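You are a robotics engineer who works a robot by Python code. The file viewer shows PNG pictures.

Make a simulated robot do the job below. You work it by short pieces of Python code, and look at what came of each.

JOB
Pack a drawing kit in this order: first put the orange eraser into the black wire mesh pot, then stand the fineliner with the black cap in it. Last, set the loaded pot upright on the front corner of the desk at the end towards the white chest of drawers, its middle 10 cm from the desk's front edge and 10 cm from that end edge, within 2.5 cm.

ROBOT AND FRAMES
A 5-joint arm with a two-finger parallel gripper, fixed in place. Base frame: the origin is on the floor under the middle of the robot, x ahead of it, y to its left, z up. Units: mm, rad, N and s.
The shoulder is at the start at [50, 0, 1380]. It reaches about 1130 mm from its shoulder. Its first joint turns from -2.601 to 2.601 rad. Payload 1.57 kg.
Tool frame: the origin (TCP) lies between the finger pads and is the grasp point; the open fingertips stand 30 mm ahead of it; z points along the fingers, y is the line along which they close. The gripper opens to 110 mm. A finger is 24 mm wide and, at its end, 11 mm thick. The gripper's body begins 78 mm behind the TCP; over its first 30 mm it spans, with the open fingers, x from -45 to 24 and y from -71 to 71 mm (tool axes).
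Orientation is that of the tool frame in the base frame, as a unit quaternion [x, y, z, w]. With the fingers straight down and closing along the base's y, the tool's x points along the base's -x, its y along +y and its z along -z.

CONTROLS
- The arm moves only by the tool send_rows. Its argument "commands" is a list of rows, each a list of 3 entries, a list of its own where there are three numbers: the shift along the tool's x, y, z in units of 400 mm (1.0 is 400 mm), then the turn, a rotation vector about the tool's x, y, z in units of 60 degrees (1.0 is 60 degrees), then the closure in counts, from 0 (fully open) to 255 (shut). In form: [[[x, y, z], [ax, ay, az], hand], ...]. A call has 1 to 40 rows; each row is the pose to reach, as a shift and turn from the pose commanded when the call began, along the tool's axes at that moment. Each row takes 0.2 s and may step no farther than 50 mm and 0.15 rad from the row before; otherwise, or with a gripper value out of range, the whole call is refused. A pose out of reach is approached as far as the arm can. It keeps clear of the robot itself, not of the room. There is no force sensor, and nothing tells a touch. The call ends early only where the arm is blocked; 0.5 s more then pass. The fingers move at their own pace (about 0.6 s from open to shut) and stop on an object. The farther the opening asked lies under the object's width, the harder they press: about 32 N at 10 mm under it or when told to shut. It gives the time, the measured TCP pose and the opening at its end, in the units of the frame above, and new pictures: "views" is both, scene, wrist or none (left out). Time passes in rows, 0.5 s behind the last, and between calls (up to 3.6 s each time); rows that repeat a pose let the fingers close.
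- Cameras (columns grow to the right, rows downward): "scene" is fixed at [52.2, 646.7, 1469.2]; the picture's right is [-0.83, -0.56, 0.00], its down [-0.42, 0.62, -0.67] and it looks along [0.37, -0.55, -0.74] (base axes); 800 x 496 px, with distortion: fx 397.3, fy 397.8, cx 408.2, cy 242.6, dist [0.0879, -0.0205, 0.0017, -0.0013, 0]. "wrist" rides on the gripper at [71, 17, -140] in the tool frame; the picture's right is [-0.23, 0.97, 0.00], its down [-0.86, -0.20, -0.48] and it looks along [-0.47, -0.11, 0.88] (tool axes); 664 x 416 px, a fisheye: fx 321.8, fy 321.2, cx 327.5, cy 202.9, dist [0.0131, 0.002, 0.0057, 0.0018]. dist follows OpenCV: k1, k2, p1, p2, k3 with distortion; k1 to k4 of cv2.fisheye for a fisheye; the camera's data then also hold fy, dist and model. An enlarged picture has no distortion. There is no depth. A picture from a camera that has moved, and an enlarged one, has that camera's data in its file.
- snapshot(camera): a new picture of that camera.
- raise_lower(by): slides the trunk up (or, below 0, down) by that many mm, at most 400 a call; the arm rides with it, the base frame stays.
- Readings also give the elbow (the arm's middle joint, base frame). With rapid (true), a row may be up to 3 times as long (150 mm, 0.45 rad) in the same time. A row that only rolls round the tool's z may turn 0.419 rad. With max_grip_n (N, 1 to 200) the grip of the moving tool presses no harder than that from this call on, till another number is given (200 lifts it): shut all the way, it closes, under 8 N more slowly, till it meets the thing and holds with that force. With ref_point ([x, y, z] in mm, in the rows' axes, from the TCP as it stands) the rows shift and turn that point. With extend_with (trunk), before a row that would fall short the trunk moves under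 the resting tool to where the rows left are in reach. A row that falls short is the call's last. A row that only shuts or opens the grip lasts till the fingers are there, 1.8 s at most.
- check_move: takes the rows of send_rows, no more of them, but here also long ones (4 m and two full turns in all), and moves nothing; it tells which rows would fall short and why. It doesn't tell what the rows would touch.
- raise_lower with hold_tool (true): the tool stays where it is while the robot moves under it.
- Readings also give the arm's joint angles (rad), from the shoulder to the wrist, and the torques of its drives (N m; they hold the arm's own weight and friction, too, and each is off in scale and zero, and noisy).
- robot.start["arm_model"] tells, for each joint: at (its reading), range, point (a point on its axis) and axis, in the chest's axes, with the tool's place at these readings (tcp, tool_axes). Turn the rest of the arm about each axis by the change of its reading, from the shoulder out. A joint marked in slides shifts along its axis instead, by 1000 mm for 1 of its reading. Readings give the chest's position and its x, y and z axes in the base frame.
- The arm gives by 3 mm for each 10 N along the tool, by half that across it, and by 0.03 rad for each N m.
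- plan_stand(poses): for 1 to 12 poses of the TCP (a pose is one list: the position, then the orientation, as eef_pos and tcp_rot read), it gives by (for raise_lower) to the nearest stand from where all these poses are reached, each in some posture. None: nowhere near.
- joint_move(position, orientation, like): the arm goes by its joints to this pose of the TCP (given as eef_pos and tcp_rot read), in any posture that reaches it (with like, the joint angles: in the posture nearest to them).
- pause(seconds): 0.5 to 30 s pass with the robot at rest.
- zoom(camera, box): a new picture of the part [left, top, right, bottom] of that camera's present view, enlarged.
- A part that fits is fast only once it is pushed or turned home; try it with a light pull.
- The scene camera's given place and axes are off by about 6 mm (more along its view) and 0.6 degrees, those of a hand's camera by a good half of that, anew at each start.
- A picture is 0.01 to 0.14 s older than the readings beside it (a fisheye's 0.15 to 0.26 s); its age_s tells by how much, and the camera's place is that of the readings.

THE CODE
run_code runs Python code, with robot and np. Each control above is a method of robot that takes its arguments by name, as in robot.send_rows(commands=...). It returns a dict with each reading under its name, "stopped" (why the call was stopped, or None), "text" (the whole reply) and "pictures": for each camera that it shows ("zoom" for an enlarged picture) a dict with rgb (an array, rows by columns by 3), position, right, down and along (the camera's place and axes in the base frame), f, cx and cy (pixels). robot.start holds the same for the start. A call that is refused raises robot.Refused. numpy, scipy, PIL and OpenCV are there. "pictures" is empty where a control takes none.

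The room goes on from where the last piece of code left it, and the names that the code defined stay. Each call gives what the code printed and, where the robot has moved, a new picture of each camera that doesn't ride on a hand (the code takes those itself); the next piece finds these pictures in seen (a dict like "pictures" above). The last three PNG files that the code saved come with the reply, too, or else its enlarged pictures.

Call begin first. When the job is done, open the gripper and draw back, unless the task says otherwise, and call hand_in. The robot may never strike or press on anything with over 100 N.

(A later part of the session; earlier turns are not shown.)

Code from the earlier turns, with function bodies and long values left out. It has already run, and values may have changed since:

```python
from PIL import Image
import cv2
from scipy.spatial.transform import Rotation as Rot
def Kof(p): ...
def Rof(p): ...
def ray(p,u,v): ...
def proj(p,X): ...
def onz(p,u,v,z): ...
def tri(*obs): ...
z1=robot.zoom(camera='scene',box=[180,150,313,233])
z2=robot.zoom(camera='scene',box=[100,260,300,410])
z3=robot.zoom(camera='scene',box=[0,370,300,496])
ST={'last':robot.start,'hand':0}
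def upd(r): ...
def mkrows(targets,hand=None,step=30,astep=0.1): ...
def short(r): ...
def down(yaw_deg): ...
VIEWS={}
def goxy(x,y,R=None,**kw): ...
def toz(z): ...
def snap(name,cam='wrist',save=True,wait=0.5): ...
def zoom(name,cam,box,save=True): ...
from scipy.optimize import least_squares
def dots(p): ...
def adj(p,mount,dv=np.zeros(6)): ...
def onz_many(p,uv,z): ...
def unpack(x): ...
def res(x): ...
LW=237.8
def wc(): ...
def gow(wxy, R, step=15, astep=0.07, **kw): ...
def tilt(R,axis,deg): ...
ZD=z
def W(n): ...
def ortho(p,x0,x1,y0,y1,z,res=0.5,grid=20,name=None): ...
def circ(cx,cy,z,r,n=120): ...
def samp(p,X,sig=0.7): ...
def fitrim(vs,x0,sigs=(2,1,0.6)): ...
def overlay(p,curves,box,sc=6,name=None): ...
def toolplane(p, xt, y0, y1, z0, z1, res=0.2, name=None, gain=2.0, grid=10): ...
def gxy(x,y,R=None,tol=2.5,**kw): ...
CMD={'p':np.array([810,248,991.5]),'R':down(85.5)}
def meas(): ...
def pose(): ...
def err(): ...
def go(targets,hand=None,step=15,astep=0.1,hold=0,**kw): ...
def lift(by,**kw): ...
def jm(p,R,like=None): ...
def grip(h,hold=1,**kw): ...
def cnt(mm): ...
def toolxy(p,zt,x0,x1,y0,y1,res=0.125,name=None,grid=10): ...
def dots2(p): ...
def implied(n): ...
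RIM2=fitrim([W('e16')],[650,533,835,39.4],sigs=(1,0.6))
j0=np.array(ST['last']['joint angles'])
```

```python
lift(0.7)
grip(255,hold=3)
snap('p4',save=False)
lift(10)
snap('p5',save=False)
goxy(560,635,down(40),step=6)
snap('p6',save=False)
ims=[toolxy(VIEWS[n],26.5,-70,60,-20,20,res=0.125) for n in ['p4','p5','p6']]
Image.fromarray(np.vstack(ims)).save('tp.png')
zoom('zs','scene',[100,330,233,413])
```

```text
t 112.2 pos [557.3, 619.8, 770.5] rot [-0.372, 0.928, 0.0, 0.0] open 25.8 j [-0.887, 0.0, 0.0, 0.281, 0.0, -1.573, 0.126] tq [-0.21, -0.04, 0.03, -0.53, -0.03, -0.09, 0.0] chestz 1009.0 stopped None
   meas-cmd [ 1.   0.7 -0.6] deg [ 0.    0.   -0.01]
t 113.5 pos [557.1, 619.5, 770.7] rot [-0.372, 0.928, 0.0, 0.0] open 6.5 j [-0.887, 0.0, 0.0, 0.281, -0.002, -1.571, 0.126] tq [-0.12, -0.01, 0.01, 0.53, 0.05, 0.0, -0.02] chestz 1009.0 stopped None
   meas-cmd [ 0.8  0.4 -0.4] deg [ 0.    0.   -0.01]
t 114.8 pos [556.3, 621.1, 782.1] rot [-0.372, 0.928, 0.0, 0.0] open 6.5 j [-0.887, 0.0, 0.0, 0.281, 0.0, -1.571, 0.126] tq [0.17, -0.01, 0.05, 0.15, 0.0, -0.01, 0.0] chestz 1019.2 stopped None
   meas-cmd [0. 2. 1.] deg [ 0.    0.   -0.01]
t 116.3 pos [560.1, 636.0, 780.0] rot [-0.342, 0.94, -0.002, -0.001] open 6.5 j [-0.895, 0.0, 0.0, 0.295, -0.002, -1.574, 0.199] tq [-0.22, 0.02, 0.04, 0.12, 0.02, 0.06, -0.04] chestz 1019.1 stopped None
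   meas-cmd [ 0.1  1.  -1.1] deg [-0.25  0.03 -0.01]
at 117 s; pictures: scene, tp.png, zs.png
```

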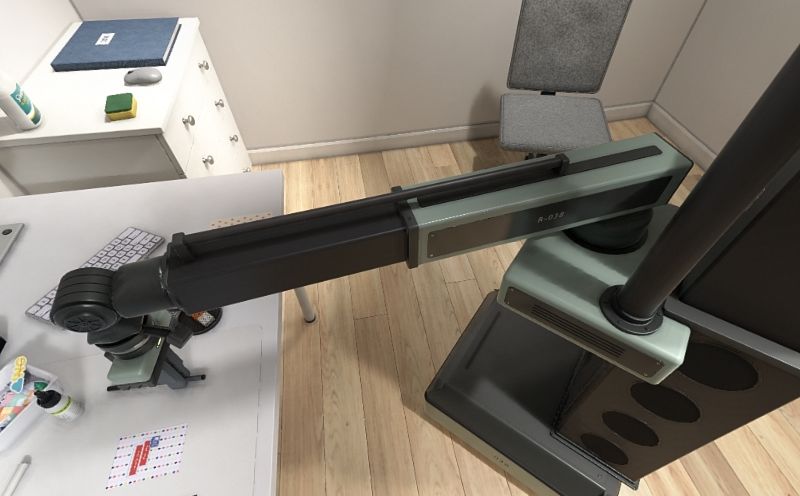

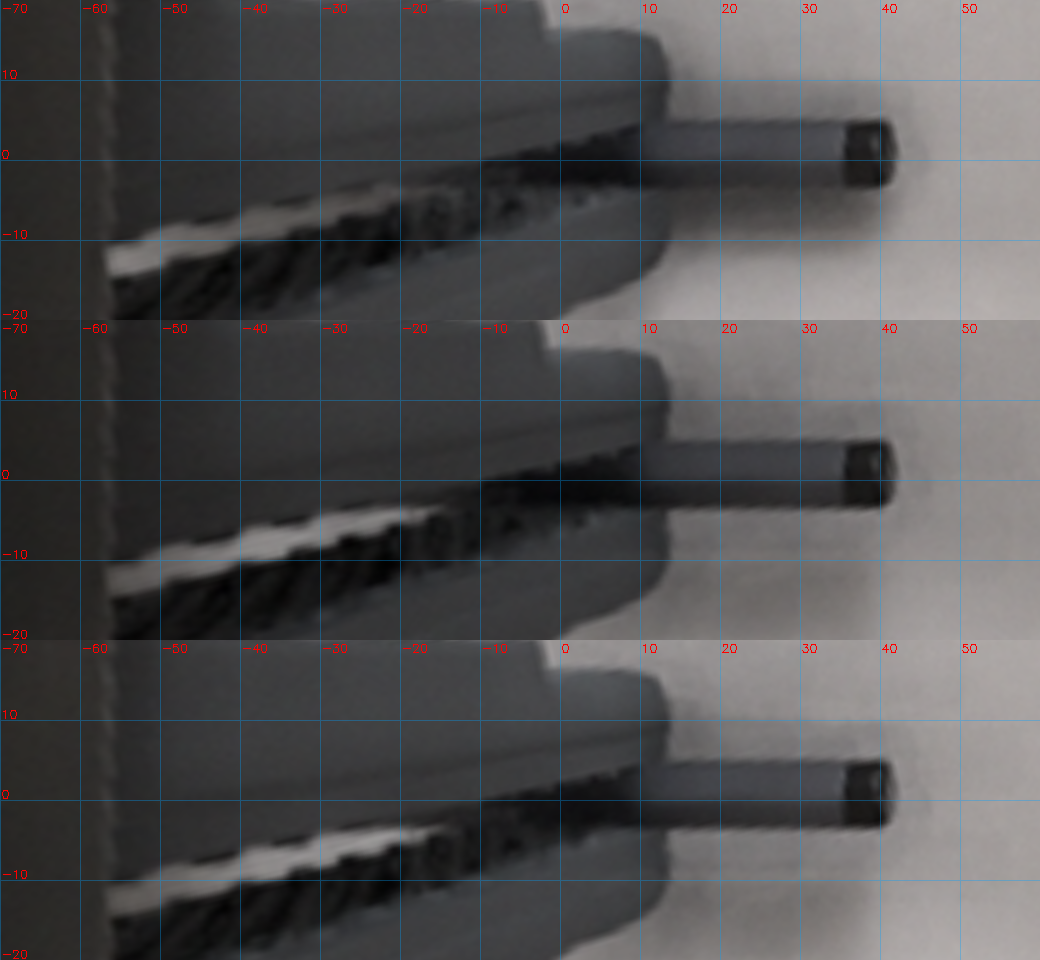

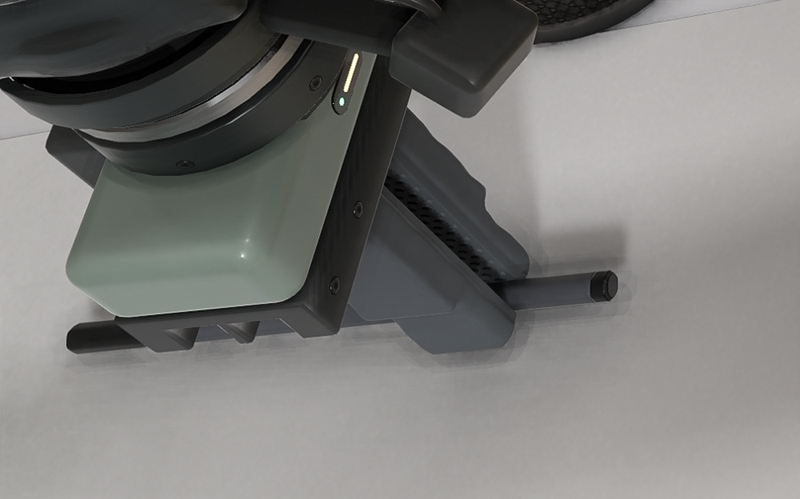

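```python
r=toz(885); assert r['opening']>5
r=goxy(690,560,down(0),step=9,astep=0.05); assert r['opening']>5
r=goxy(760,400,down(-90),step=9,astep=0.05); assert r['opening']>5
snap('p7')
def Rpen(a): return tilt(down(-90),[1,0,0],a)
print(Rpen(81).as_matrix())
def wrows(wxy,R,n):
    w0=wc(); p0,R0=pose(); w1=np.array([wxy[0],wxy[1],w0[2]]); dv=(R0.inv()*R).as_rotvec(); T=[]
    for i in range(1,n+1):
        Q=R0*Rot.from_rotvec(dv*i/n); T.append((w0+(w1-w0)*i/n+Q.apply([0,0,LW]),Q))
    return mkrows(T,step=50,astep=0.15)
print(robot.check_move(commands=wrows((651,307),Rpen(81),20))['text'])
```

```text
t 118.5 pos [559.8, 635.6, 884.9] rot [-0.342, 0.94, -0.001, 0.0] open 6.5 j [-0.895, 0.0, 0.0, 0.295, -0.002, -1.574, 0.197] tq [0.11, -0.02, 0.03, 0.33, -0.01, -0.05, 0.0] chestz 1124.7 stopped None
   meas-cmd [-0.2  0.6 -0.1] deg [-0.11 -0.04 -0.01]
t 122.4 pos [689.7, 560.3, 885.5] rot [-0.001, 1.0, 0.001, 0.0] open 6.5 j [-0.719, 0.0, 0.0, 0.33, 0.0, -1.569, 0.716] tq [-0.01, 0.01, 0.05, 0.76, -0.09, 0.07, -0.06] chestz 1124.7 stopped None
   meas-cmd [-0.3  0.3  0.5] deg [0.11 0.   0.11]
t 129.2 pos [759.7, 400.7, 884.7] rot [0.708, 0.706, 0.001, -0.002] open 6.5 j [-0.513, 0.0, 0.0, 0.295, 0.003, -1.571, 2.086] tq [0.07, -0.02, 0.02, 0.51, -0.09, 0.07, 0.04] chestz 1124.7 stopped None
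   meas-cmd [-0.3  0.7 -0.3] deg [ 0.24  0.08 -0.16]
[[-0.    1.    0.  ]
 [ 0.16 -0.    0.99]
 [ 0.99  0.   -0.16]]
every row is in reach
at 130 s; pictures: scene, p7.png
```

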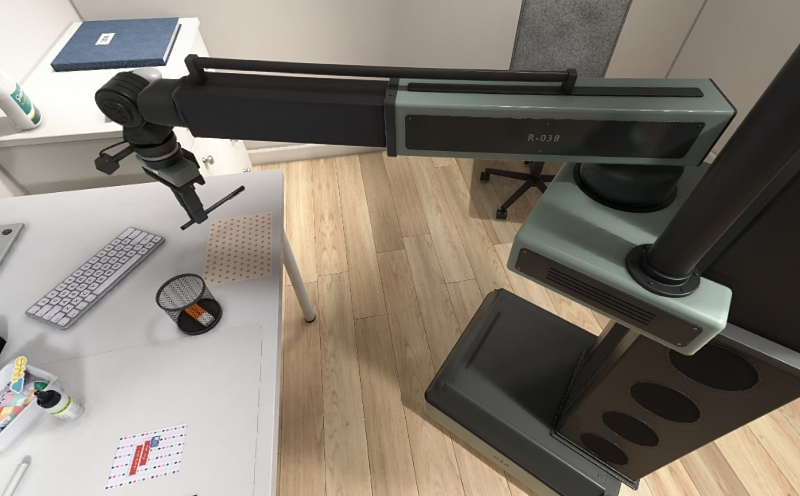

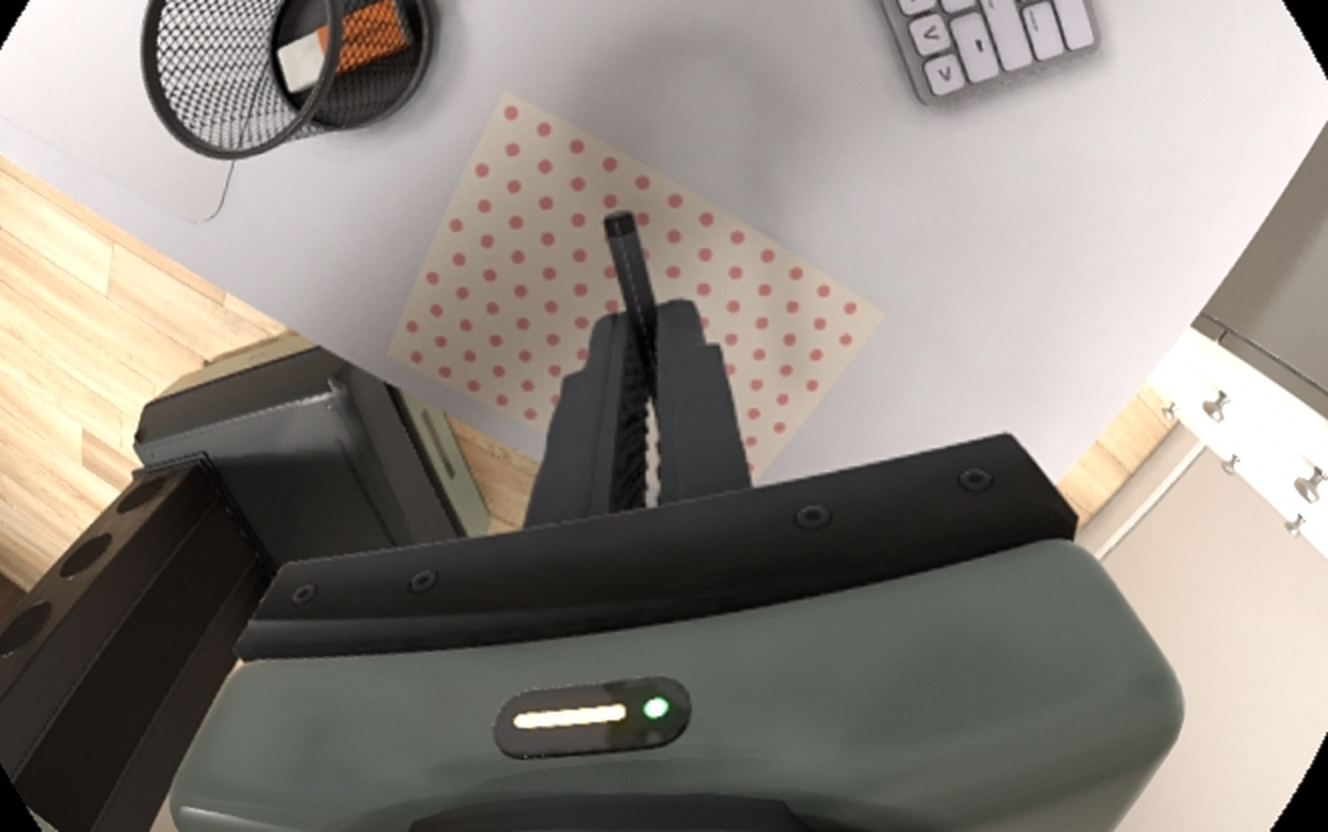

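```python
PENF=np.array([-117.5,0,26.3]); PENT=np.array([41,0,26.3])
def penends():
    p,R=pose(); return p+R.apply(PENF),p+R.apply(PENT)
r=gow((770,360),Rpen(50),astep=0.04); assert r['opening']>5; print(penends())
lift(-55)
r=gow((760,307),Rpen(81),astep=0.04); assert r['opening']>5; print(penends())
lift(856-penends()[0][2]); print(penends())
snap('p8')
zoom('zs','scene',[40,180,280,340])
```

```text
t 134.5 pos [770.2, 543.2, 969.9] rot [0.641, 0.641, 0.299, -0.299] open 6.5 j [-0.464, 0.0, 0.0, 0.286, 0.819, -1.222, 1.883] tq [0.46, 0.01, 0.02, -0.47, 1.04, 0.17, -0.05] chestz 1124.4 stopped None
   meas-cmd [ 0.2   1.03 -0.05] deg [ 0.01 -0.   -0.  ]
(array([770.  , 486.78, 863.03]), array([770.  , 588.67, 984.45]))
t 135.7 pos [769.9, 543.0, 914.8] rot [0.641, 0.641, 0.298, -0.299] open 6.5 j [-0.464, 0.0, 0.0, 0.286, 0.817, -1.222, 1.883] tq [-0.18, -0.03, 0.04, 0.48, 0.86, 0.24, 0.05] chestz 1067.8 stopped None
   meas-cmd [-0.1   0.83 -0.15] deg [-0.06  0.07  0.03]
t 138.8 pos [760.6, 542.4, 1029.6] rot [0.538, 0.537, 0.46, -0.459] open 6.5 j [-0.408, 0.0, 0.0, 0.253, 1.403, -1.166, 1.637] tq [0.14, -0.02, 0.03, 0.29, 1.31, 0.07, -0.07] chestz 1067.9 stopped None
   meas-cmd [ 0.6   0.53 -1.  ] deg [ 0.05 -0.01 -0.11]
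(array([760.  , 549.47, 910.43]), array([ 760.  ,  574.26, 1066.98]))
t 140.0 pos [760.5, 543.2, 976.2] rot [0.537, 0.536, 0.461, -0.46] open 6.5 j [-0.408, 0.0, 0.0, 0.255, 1.403, -1.166, 1.637] tq [-0.03, 0.0, 0.04, -0.33, 1.18, 0.09, 0.02] chestz 1012.9 stopped None
   meas-cmd [0.5  1.33 0.03] deg [ 0.28 -0.01 -0.11]
(array([760.  , 549.47, 856.  ]), array([ 760.  ,  574.26, 1012.55]))
at 141 s; pictures: scene, p8.png, zs.png
```

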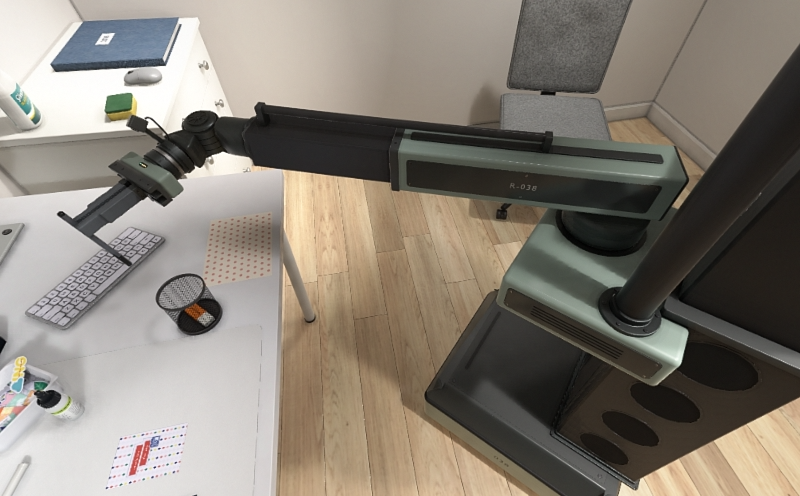

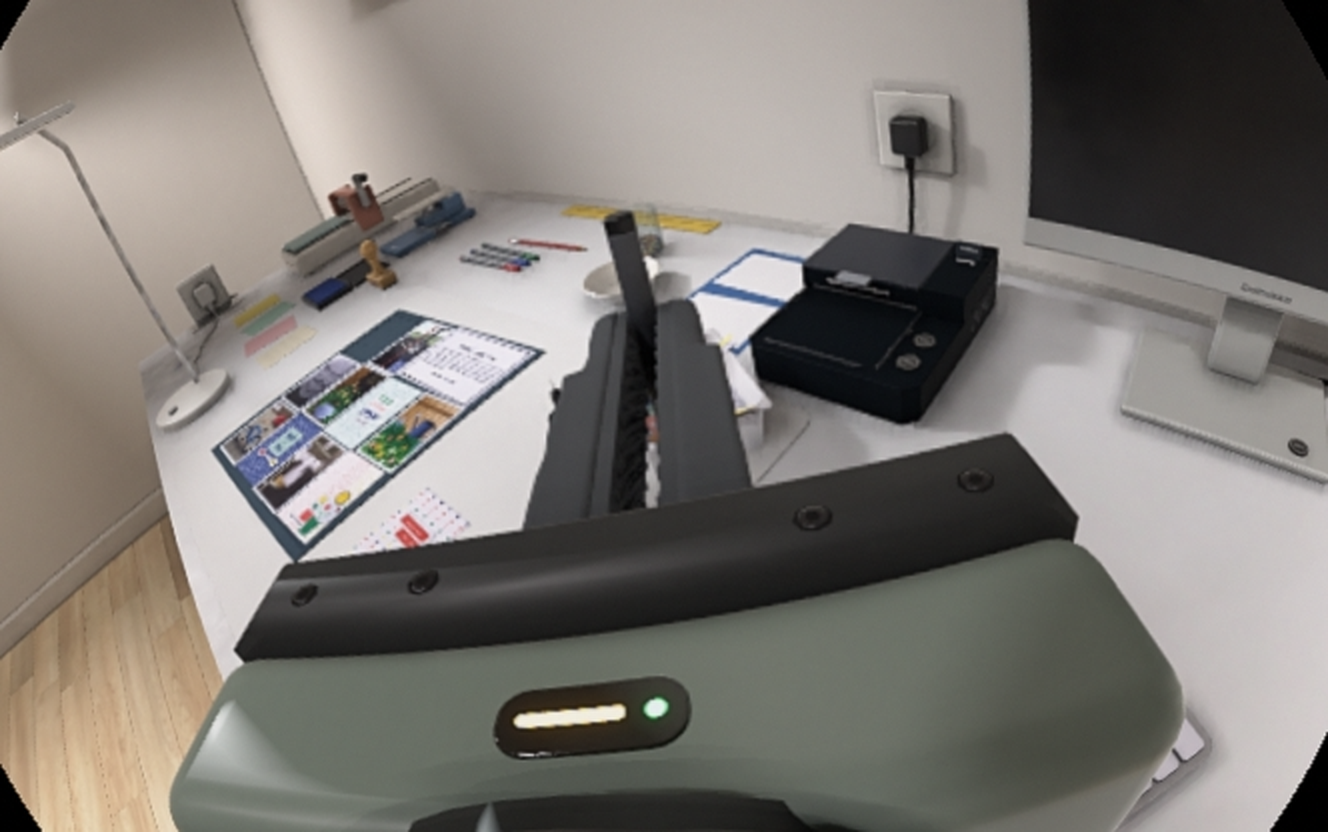

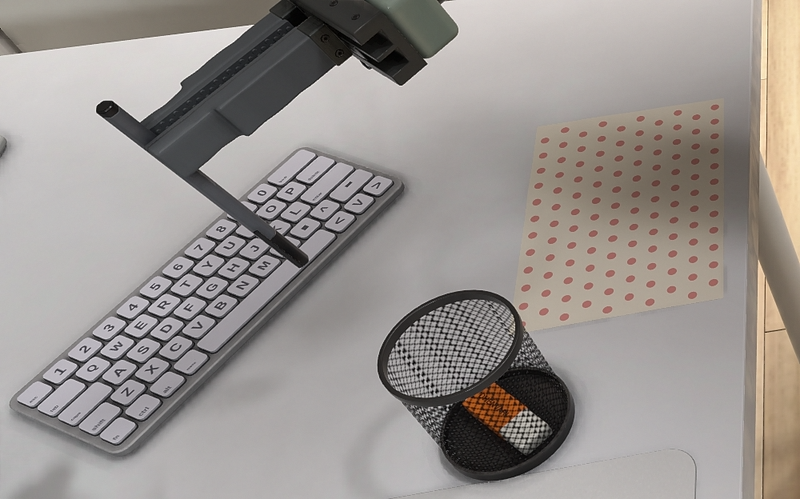

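```python
Z1=z1['pictures']['zoom'];Z2=z2['pictures']['zoom'];Z3=z3['pictures']['zoom']
obs=[(Z1,(599,111),(872.5,97,740)),(Z1,(538,398),(752,249.3,740)),(Z1,(555,380),(753,238.5,740)),(Z1,(198,429),(857.5,342,740)),
     (Z2,(446,374),(524.5,594.5,744.3)),(Z2,(142,421),(640,703.5,744.3)),(Z2,(333.5,105),(649.6,531.3,835)),(Z2,(622,65),(607,385,740)),
     (VIEWS['zs'],(106,107),tuple(penends()[1]+[0.5,1,0]))]
def rs(x):
    return np.r_[np.concatenate([(proj(adj(p,x),X)[0]-uv)/p['f']*1000 for p,uv,X in obs]),x[:3]/6,x[3:]/0.01]
ss=least_squares(rs,np.zeros(6)); SM=ss.x; print(SM[:3],np.degrees(SM[3:]),ss.fun)
def SC(n): return adj(VIEWS[n],SM)
f,t=penends(); print('foot predicted px',proj(SC('zs'),f),'seen ~ (303,262)')
ortho(W('e16'),600,700,485,585,755,0.125,grid=10,name='oer')
print(fitrim([W('p7'),W('p2'),W('e16')],RIM2,sigs=(1,0.6)))
```

```text
[-7.18 -0.14 -6.89] [-0.92  0.06 -0.12] [-0.14  0.15  0.17  0.49  0.22  1.42  0.29 -0.25 -1.3   1.78  1.27  0.01
  0.8  -1.64 -0.56 -1.77 -0.77  0.   -1.2  -0.02 -1.15 -1.6   0.1  -0.2 ]
foot predicted px [[304.89 261.47]] seen ~ (303,262)
[651.57 533.84 833.15  39.73]
at 141 s; pictures: oer.png
```

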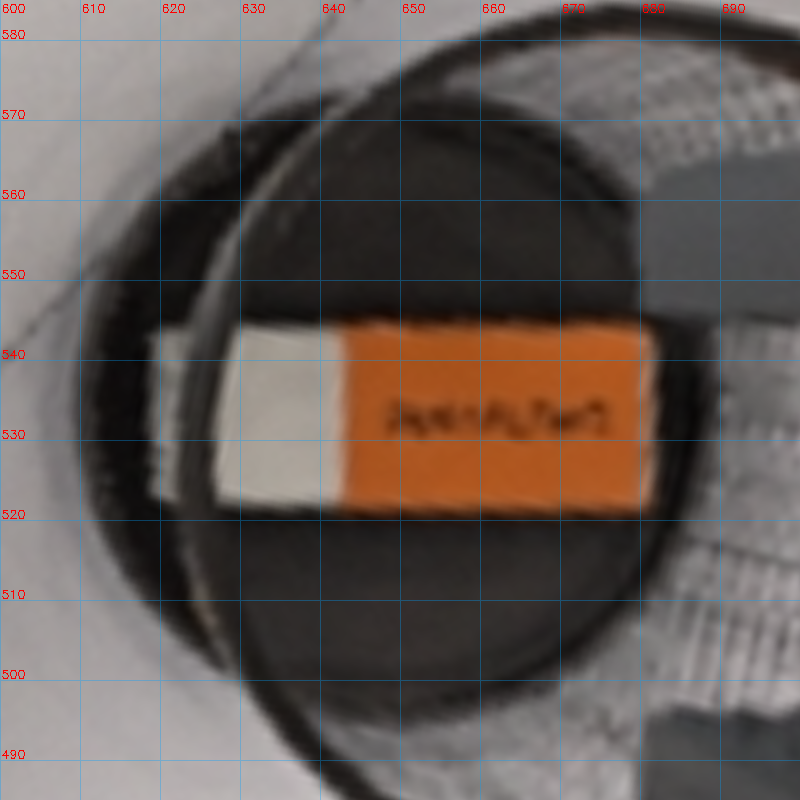

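```python
def footto(x,y,R):
    w=np.array([x,y,0])-R.apply(PENF)-R.apply([0,0,LW]); return gow(w[:2],R,step=8,astep=0.04)
footto(651,550,Rpen(82)); print(penends())
def show(name,box):
    p=zoom(name,'scene',box,save=False); q=SC(name); im=p['rgb'].copy(); f,t=penends()
    for X,col in [(f,(255,0,0)),(t,(255,0,0)),([f[0],f[1],744],(0,255,0))]:
        u,v=proj(q,X)[0]; cv2.circle(im,(int(u),int(v)),3,col,-1)
    Image.fromarray(im).save(name+'.png')
show('za',[70,200,250,345])
lift(800-penends()[0][2]); print(penends())
show('zb',[100,230,240,345])
```

```text
t 143.7 pos [651.6, 541.6, 980.7] rot [0.534, 0.534, 0.464, -0.464] open 6.5 j [-0.469, 0.0, 0.0, 0.155, 1.415, -1.105, 1.641] tq [0.36, -0.03, 0.04, -0.22, 1.3, 0.08, -0.07] chestz 1012.9 stopped None
   meas-cmd [0.6  1.29 0.43] deg [-0.02  0.    0.  ]
(array([651.  , 550.  , 860.26]), array([ 651.  ,  572.06, 1017.21]))
t 145.0 pos [653.4, 540.7, 920.7] rot [0.534, 0.534, 0.464, -0.463] open 6.5 j [-0.469, 0.0, 0.0, 0.155, 1.412, -1.105, 1.642] tq [-0.33, -0.03, 0.01, -0.2, 1.14, 0.08, 0.03] chestz 954.2 stopped None
   meas-cmd [2.4  0.39 0.68] deg [-0.09 -0.06 -0.05]
(array([651., 550., 800.]), array([651.  , 572.06, 956.96]))
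at 145 s; pictures: scene, za.png, zb.png
```

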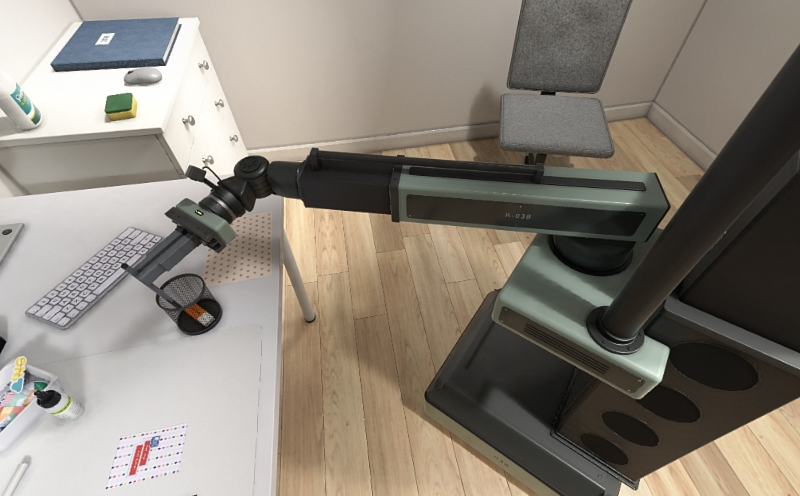

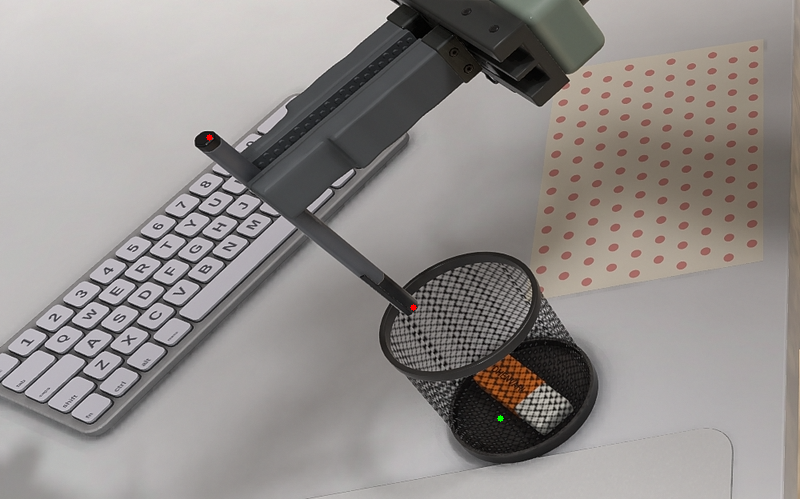

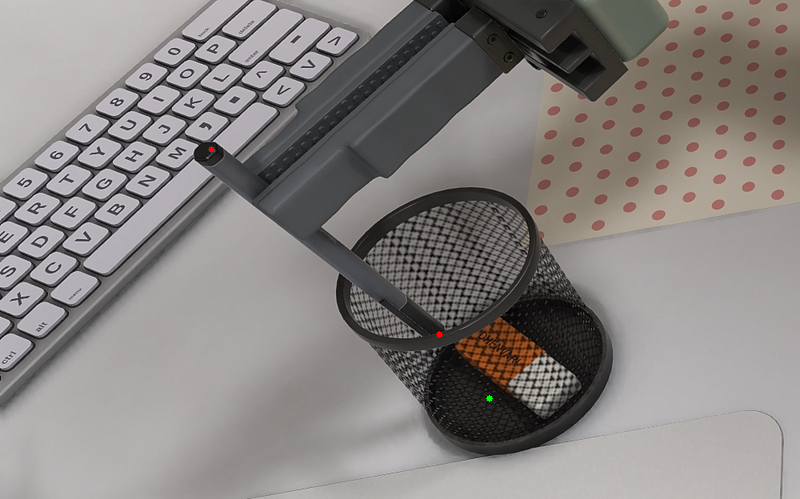

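```python
lift(762-penends()[0][2]); show('za',[110,240,240,345])
lift(747-penends()[0][2]); print(penends())
zoom('zb','scene',[125,250,235,345])
snap('p9')
```

```text
t 146.0 pos [652.8, 541.9, 883.2] rot [0.535, 0.535, 0.463, -0.463] open 6.5 j [-0.469, 0.0, 0.0, 0.155, 1.41, -1.105, 1.644] tq [-0.43, -0.02, 0.03, -0.16, 1.13, 0.08, 0.02] chestz 915.7 stopped None
   meas-cmd [1.8  1.59 1.18] deg [-0.25  0.    0.  ]
t 146.9 pos [652.2, 541.1, 867.9] rot [0.534, 0.534, 0.463, -0.463] open 6.5 j [-0.471, 0.0, 0.0, 0.155, 1.41, -1.105, 1.642] tq [-0.39, -0.01, 0.05, 0.41, 1.12, 0.1, 0.04] chestz 901.9 stopped None
   meas-cmd [1.2  0.79 0.88] deg [-0.15  0.    0.  ]
(array([651., 550., 747.]), array([651.  , 572.06, 903.96]))
at 147 s; pictures: scene, za.png, zb.png, p9.png
```

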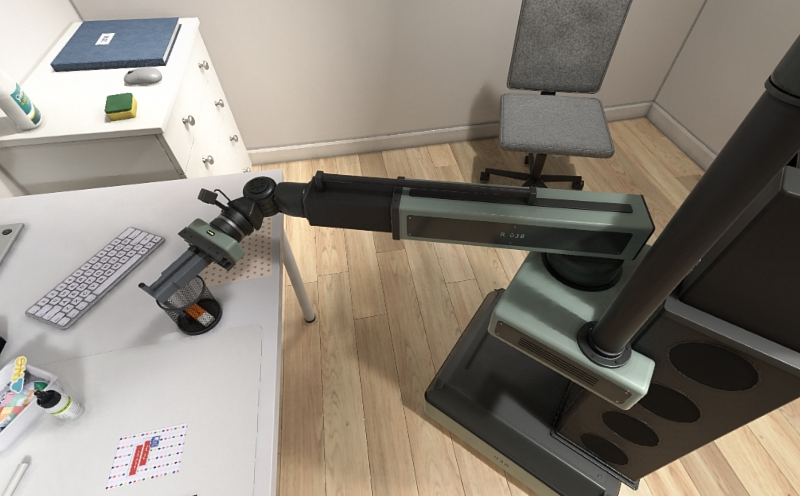

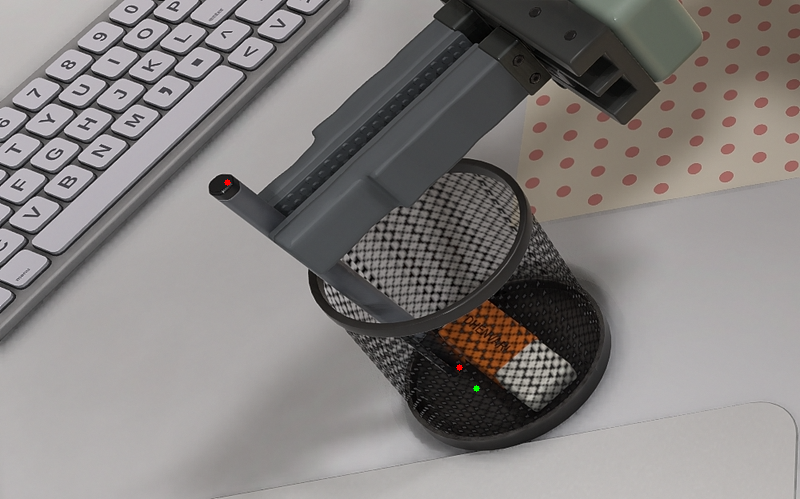

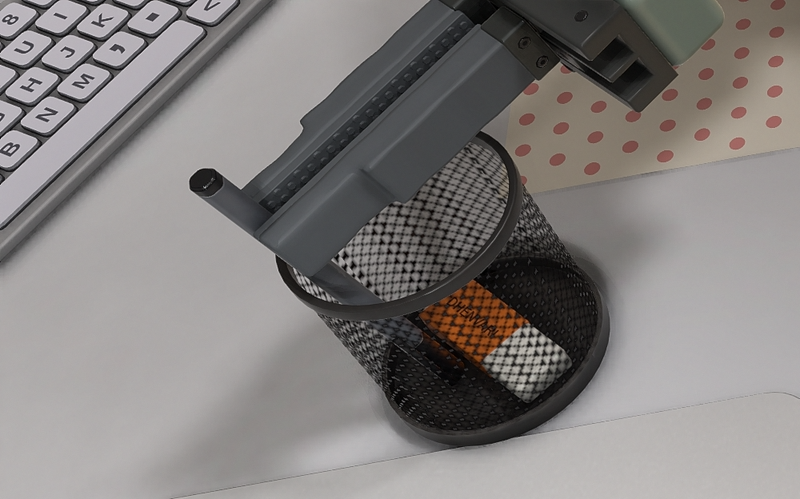

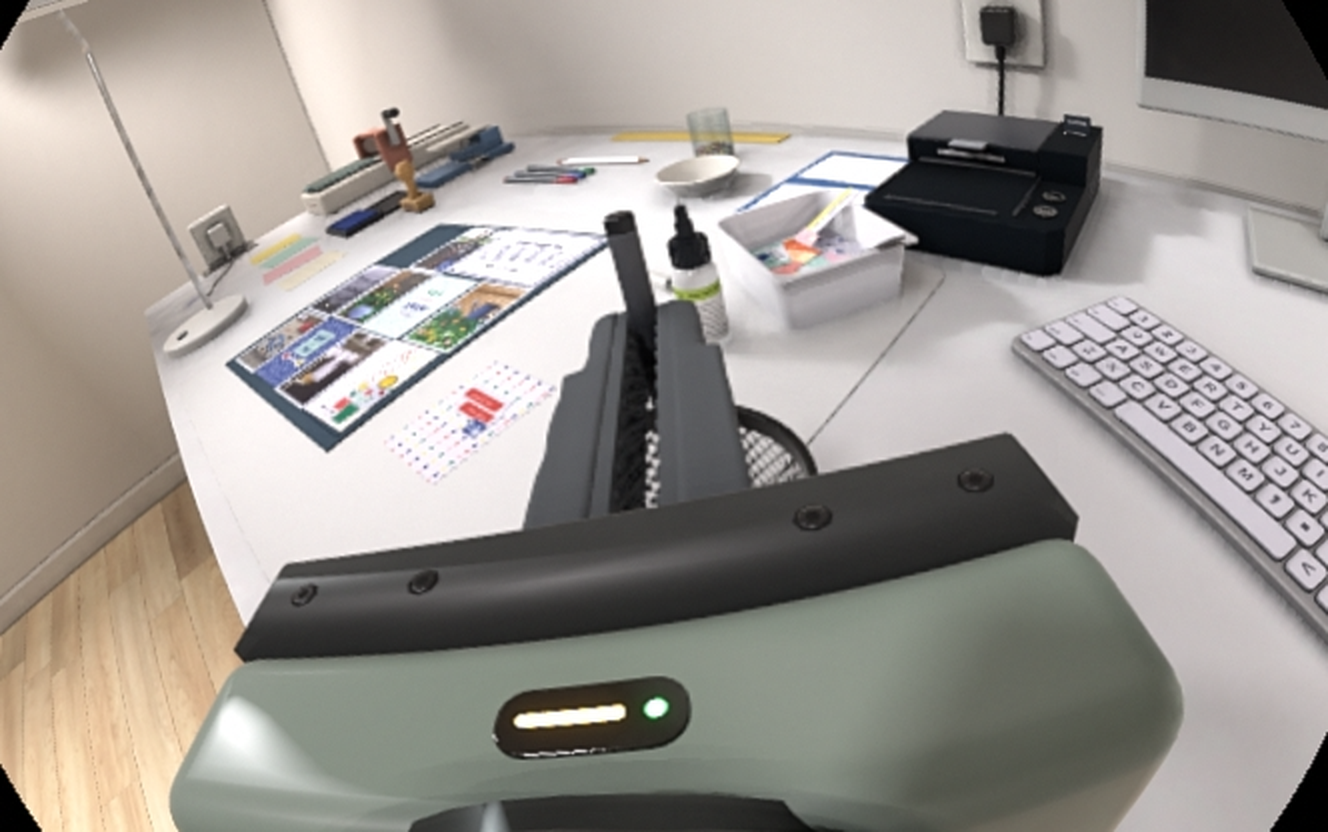

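```python
lift(-1.5); lift(-1.5)
grip(cnt(12),hold=4)
zoom('za','scene',[125,250,235,345])
grip(cnt(30),hold=4)
upd(robot.pause(seconds=1))
zoom('zb','scene',[125,250,235,345])
snap('p10')
```

```text
t 147.9 pos [653.6, 542.1, 866.6] rot [0.535, 0.536, 0.462, -0.462] open 6.5 j [-0.471, 0.0, 0.0, 0.155, 1.407, -1.105, 1.644] tq [-0.49, 0.02, 0.03, 0.35, 1.12, 0.07, 0.05] chestz 902.0 stopped None
   meas-cmd [2.6  1.79 1.08] deg [-0.43 -0.05  0.06]
t 148.3 pos [651.8, 540.9, 866.2] rot [0.534, 0.535, 0.463, -0.463] open 6.5 j [-0.471, 0.0, 0.0, 0.155, 1.41, -1.105, 1.642] tq [0.52, 0.0, 0.04, 0.14, 0.93, -0.01, 0.04] chestz 898.3 stopped None
   meas-cmd [0.8  0.59 2.18] deg [-0.2  -0.05  0.06]
t 149.9 pos [651.8, 540.9, 866.2] rot [0.534, 0.535, 0.463, -0.463] open 11.8 j [-0.471, 0.0, 0.0, 0.155, 1.41, -1.105, 1.644] tq [0.03, 0.0, 0.04, -0.02, 1.2, 0.07, -0.03] chestz 898.6 stopped None
   meas-cmd [0.8  0.59 2.18] deg [-0.2  -0.05  0.06]
t 151.5 pos [651.9, 540.9, 865.7] rot [0.534, 0.532, 0.463, -0.466] open 29.7 j [-0.469, 0.0, 0.0, 0.155, 1.417, -1.105, 1.644] tq [-0.07, 0.0, 0.04, -0.01, 1.2, 0.08, -0.03] chestz 897.1 stopped None
   meas-cmd [0.9  0.59 1.68] deg [0.14 0.29 0.04]
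at 153 s; pictures: scene, za.png, zb.png, p10.png
```

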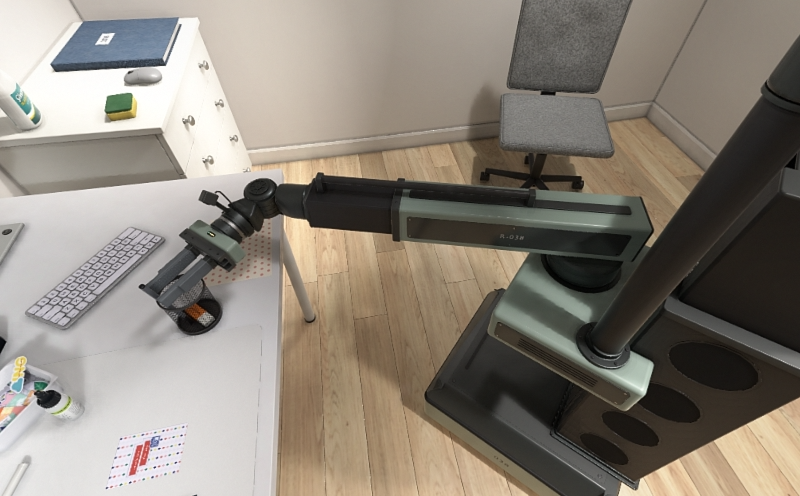

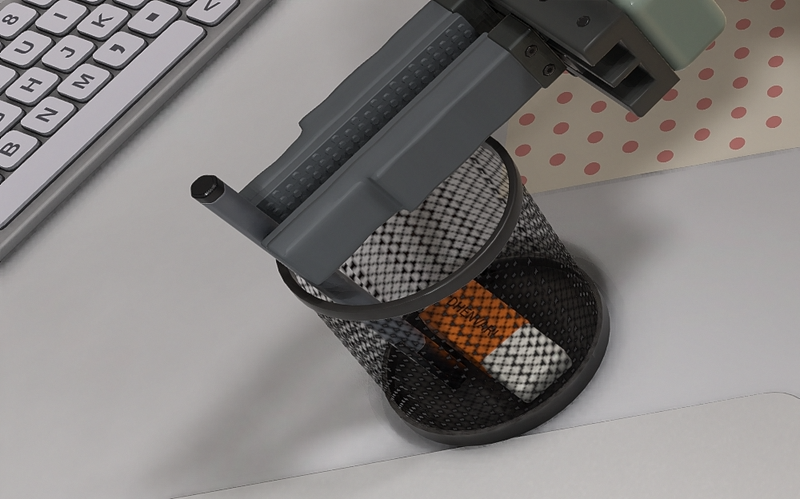

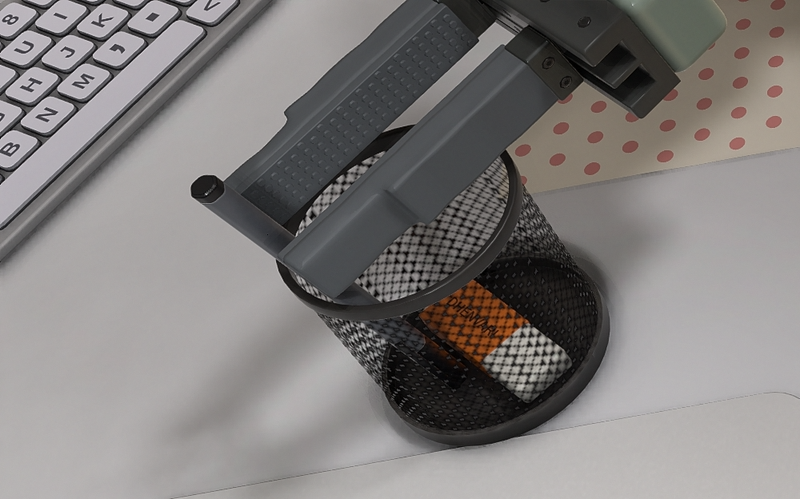

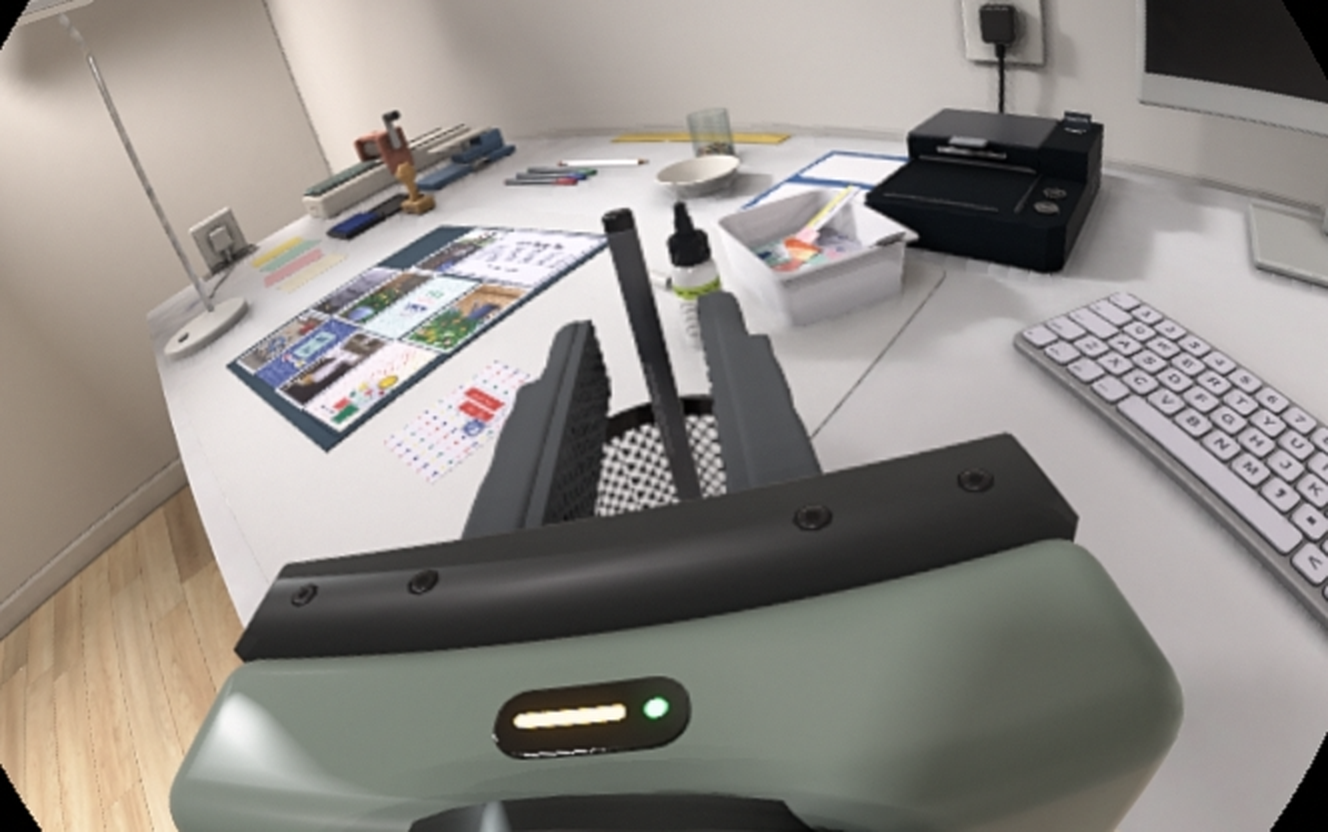

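```python
lift(10)
goxy(CMD['p'][0],CMD['p'][1]-55,step=8)
lift(1200-wc()[2])
gow((700,380),down(-90),astep=0.06)
goxy(651.4,534,down(-90),hand=0)
p=snap('q1')
print(fitrim([W('q1')],[651.3,534,835,39.4],sigs=(1,0.6)))
zoom('zb','scene',[115,240,245,345])
```

```text
t 153.9 pos [651.3, 540.7, 874.5] rot [0.535, 0.533, 0.464, -0.463] open 29.7 j [-0.469, 0.0, 0.0, 0.155, 1.412, -1.105, 1.642] tq [-0.32, 0.0, 0.03, -0.05, 1.09, 0.09, 0.05] chestz 909.3 stopped None
   meas-cmd [0.3  0.39 0.48] deg [-0.09  0.05 -0.18]
t 155.8 pos [651.2, 485.6, 874.1] rot [0.535, 0.533, 0.464, -0.463] open 29.7 j [-0.394, 0.0, 0.0, 0.131, 1.417, -1.18, 1.63] tq [-0.38, 0.04, 0.0, 0.22, 1.18, 0.04, 0.02] chestz 909.0 stopped None
   meas-cmd [0.2  0.29 0.08] deg [-0.09  0.05 -0.18]
t 159.4 pos [652.5, 487.3, 1167.6] rot [0.535, 0.534, 0.463, -0.463] open 29.7 j [-0.394, 0.0, 0.0, 0.133, 1.417, -1.18, 1.63] tq [-0.17, -0.02, 0.07, 0.16, 1.26, 0.08, -0.03] chestz 1201.3 stopped None
   meas-cmd [1.5  1.99 0.7 ] deg [-0.2   0.05 -0.06]
t 164.8 pos [699.1, 380.4, 962.4] rot [0.708, 0.706, 0.002, 0.0] open 29.7 j [-0.531, 0.0, 0.0, 0.232, 0.0, -1.569, 2.103] tq [0.31, 0.0, 0.06, 0.41, -0.09, 0.1, 0.05] chestz 1201.8 stopped None
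   meas-cmd [-0.9  0.4  0.2] deg [ 0.16 -0.16 -0.16]
t 167.4 pos [652.5, 535.6, 963.6] rot [0.709, 0.706, 0.0, 0.002] open 109.9 j [-0.728, 0.0, 0.0, 0.286, -0.003, -1.571, 2.302] tq [0.38, -0.02, 0.05, -0.26, 0.09, 0.09, -0.07] chestz 1201.8 stopped None
   meas-cmd [1.1 1.6 1.4] deg [-0.16 -0.16 -0.24]
[651.58 533.94 836.9   38.57]
at 168 s; pictures: scene, q1.png, zb.png
```

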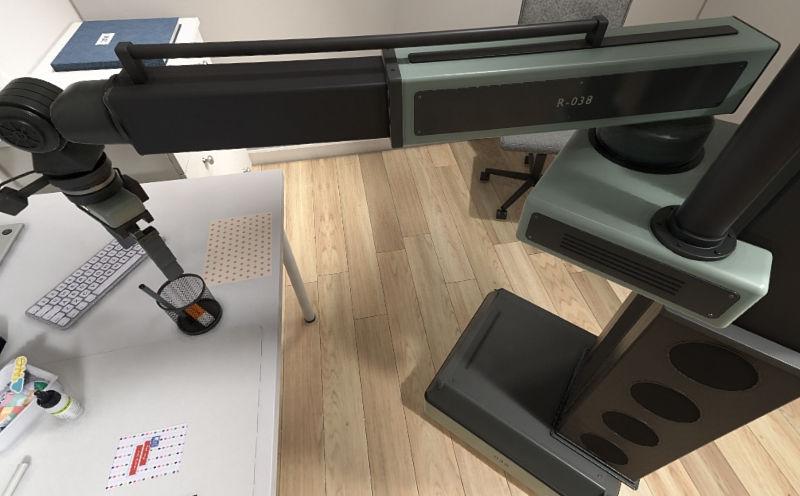

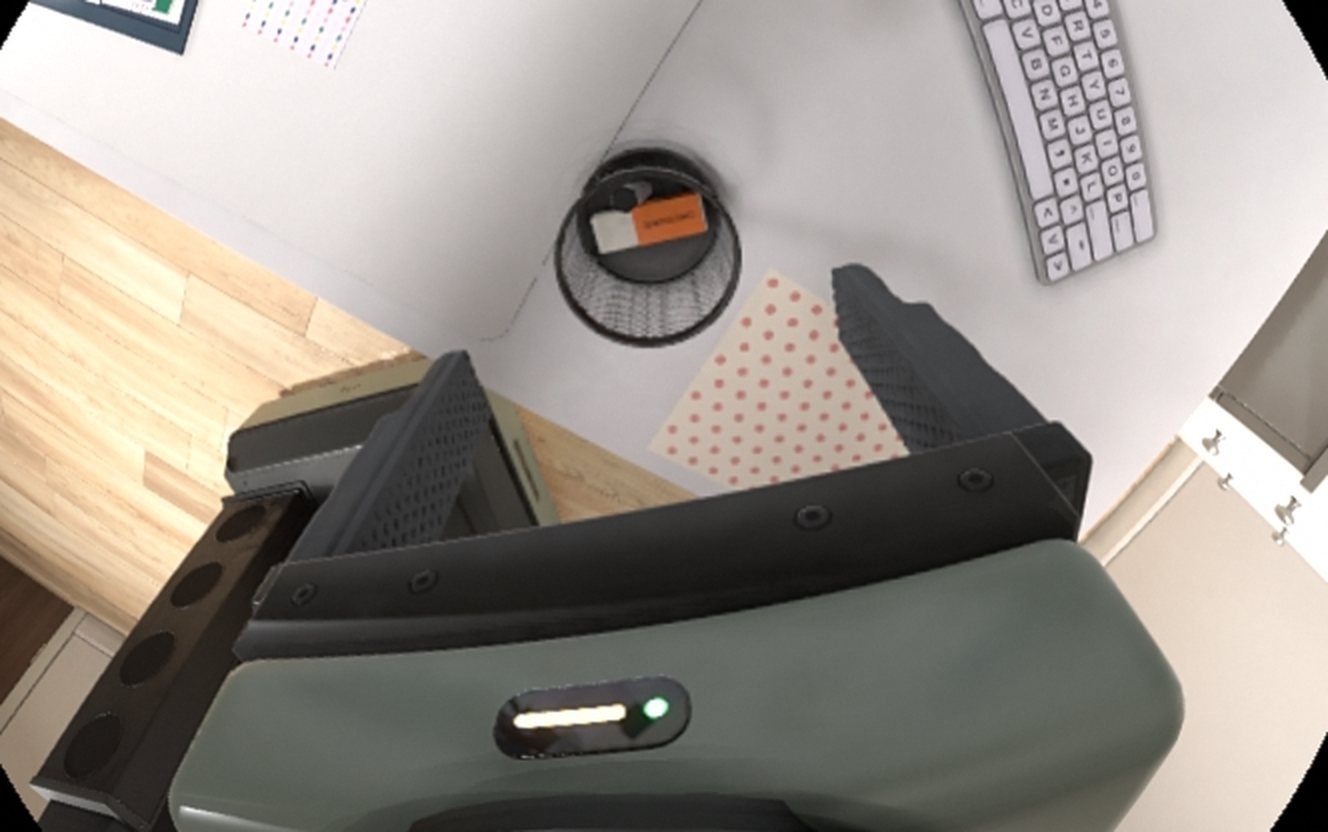

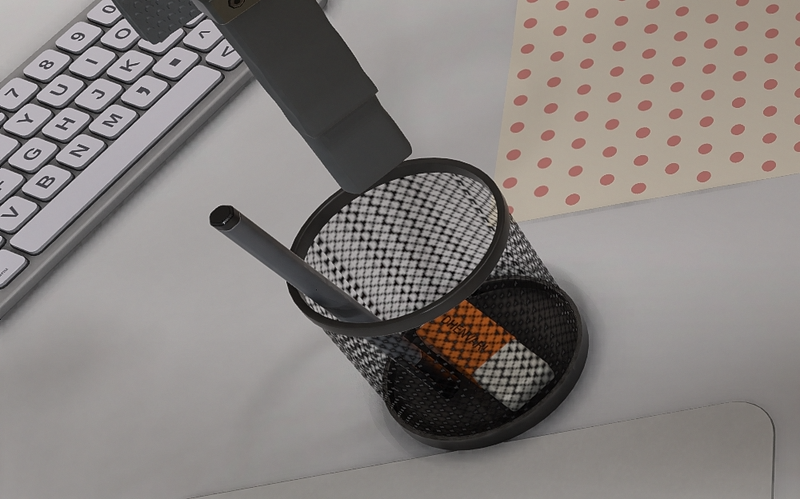

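```python
goxy(650.7,532.8)
toz(880); toz(835)
p=snap('q2')
t,R=implied('q2'); print('tcp',t)
print(fitrim([W('q2')],[651.3,534,835,39.4],sigs=(1,0.6)))
toolxy(p,0,-60,60,-75,75,res=0.16,name='tq')
zoom('zb','scene',[100,220,260,350])
```

```text
t 168.4 pos [652.1, 534.8, 964.0] rot [0.709, 0.706, 0.0, 0.001] open 109.9 j [-0.726, 0.0, 0.0, 0.284, -0.003, -1.571, 2.3] tq [0.36, 0.04, 0.07, 0.14, 0.02, 0.04, -0.04] chestz 1201.8 stopped None
   meas-cmd [1.4 2.  1.8] deg [-0.08 -0.08 -0.24]
t 169.9 pos [653.0, 533.9, 879.8] rot [0.709, 0.706, 0.0, 0.001] open 109.9 j [-0.726, 0.0, 0.0, 0.284, -0.003, -1.571, 2.3] tq [0.1, -0.03, 0.06, -0.28, 0.0, 0.03, -0.01] chestz 1117.9 stopped None
   meas-cmd [ 2.3  1.1 -0.2] deg [-0.08 -0.08 -0.24]
t 171.1 pos [651.9, 535.4, 834.6] rot [0.709, 0.706, 0.0, 0.001] open 109.9 j [-0.728, 0.0, 0.0, 0.284, -0.003, -1.571, 2.302] tq [0.06, -0.02, 0.06, -0.21, -0.01, 0.02, 0.0] chestz 1073.3 stopped None
   meas-cmd [ 1.2  2.6 -0.4] deg [-0.08 -0.08 -0.24]
tcp [652.33 533.39 833.8 ]
[651.14 534.56 836.62  38.49]
at 172 s; pictures: scene, q2.png, tq.png, zb.png
```

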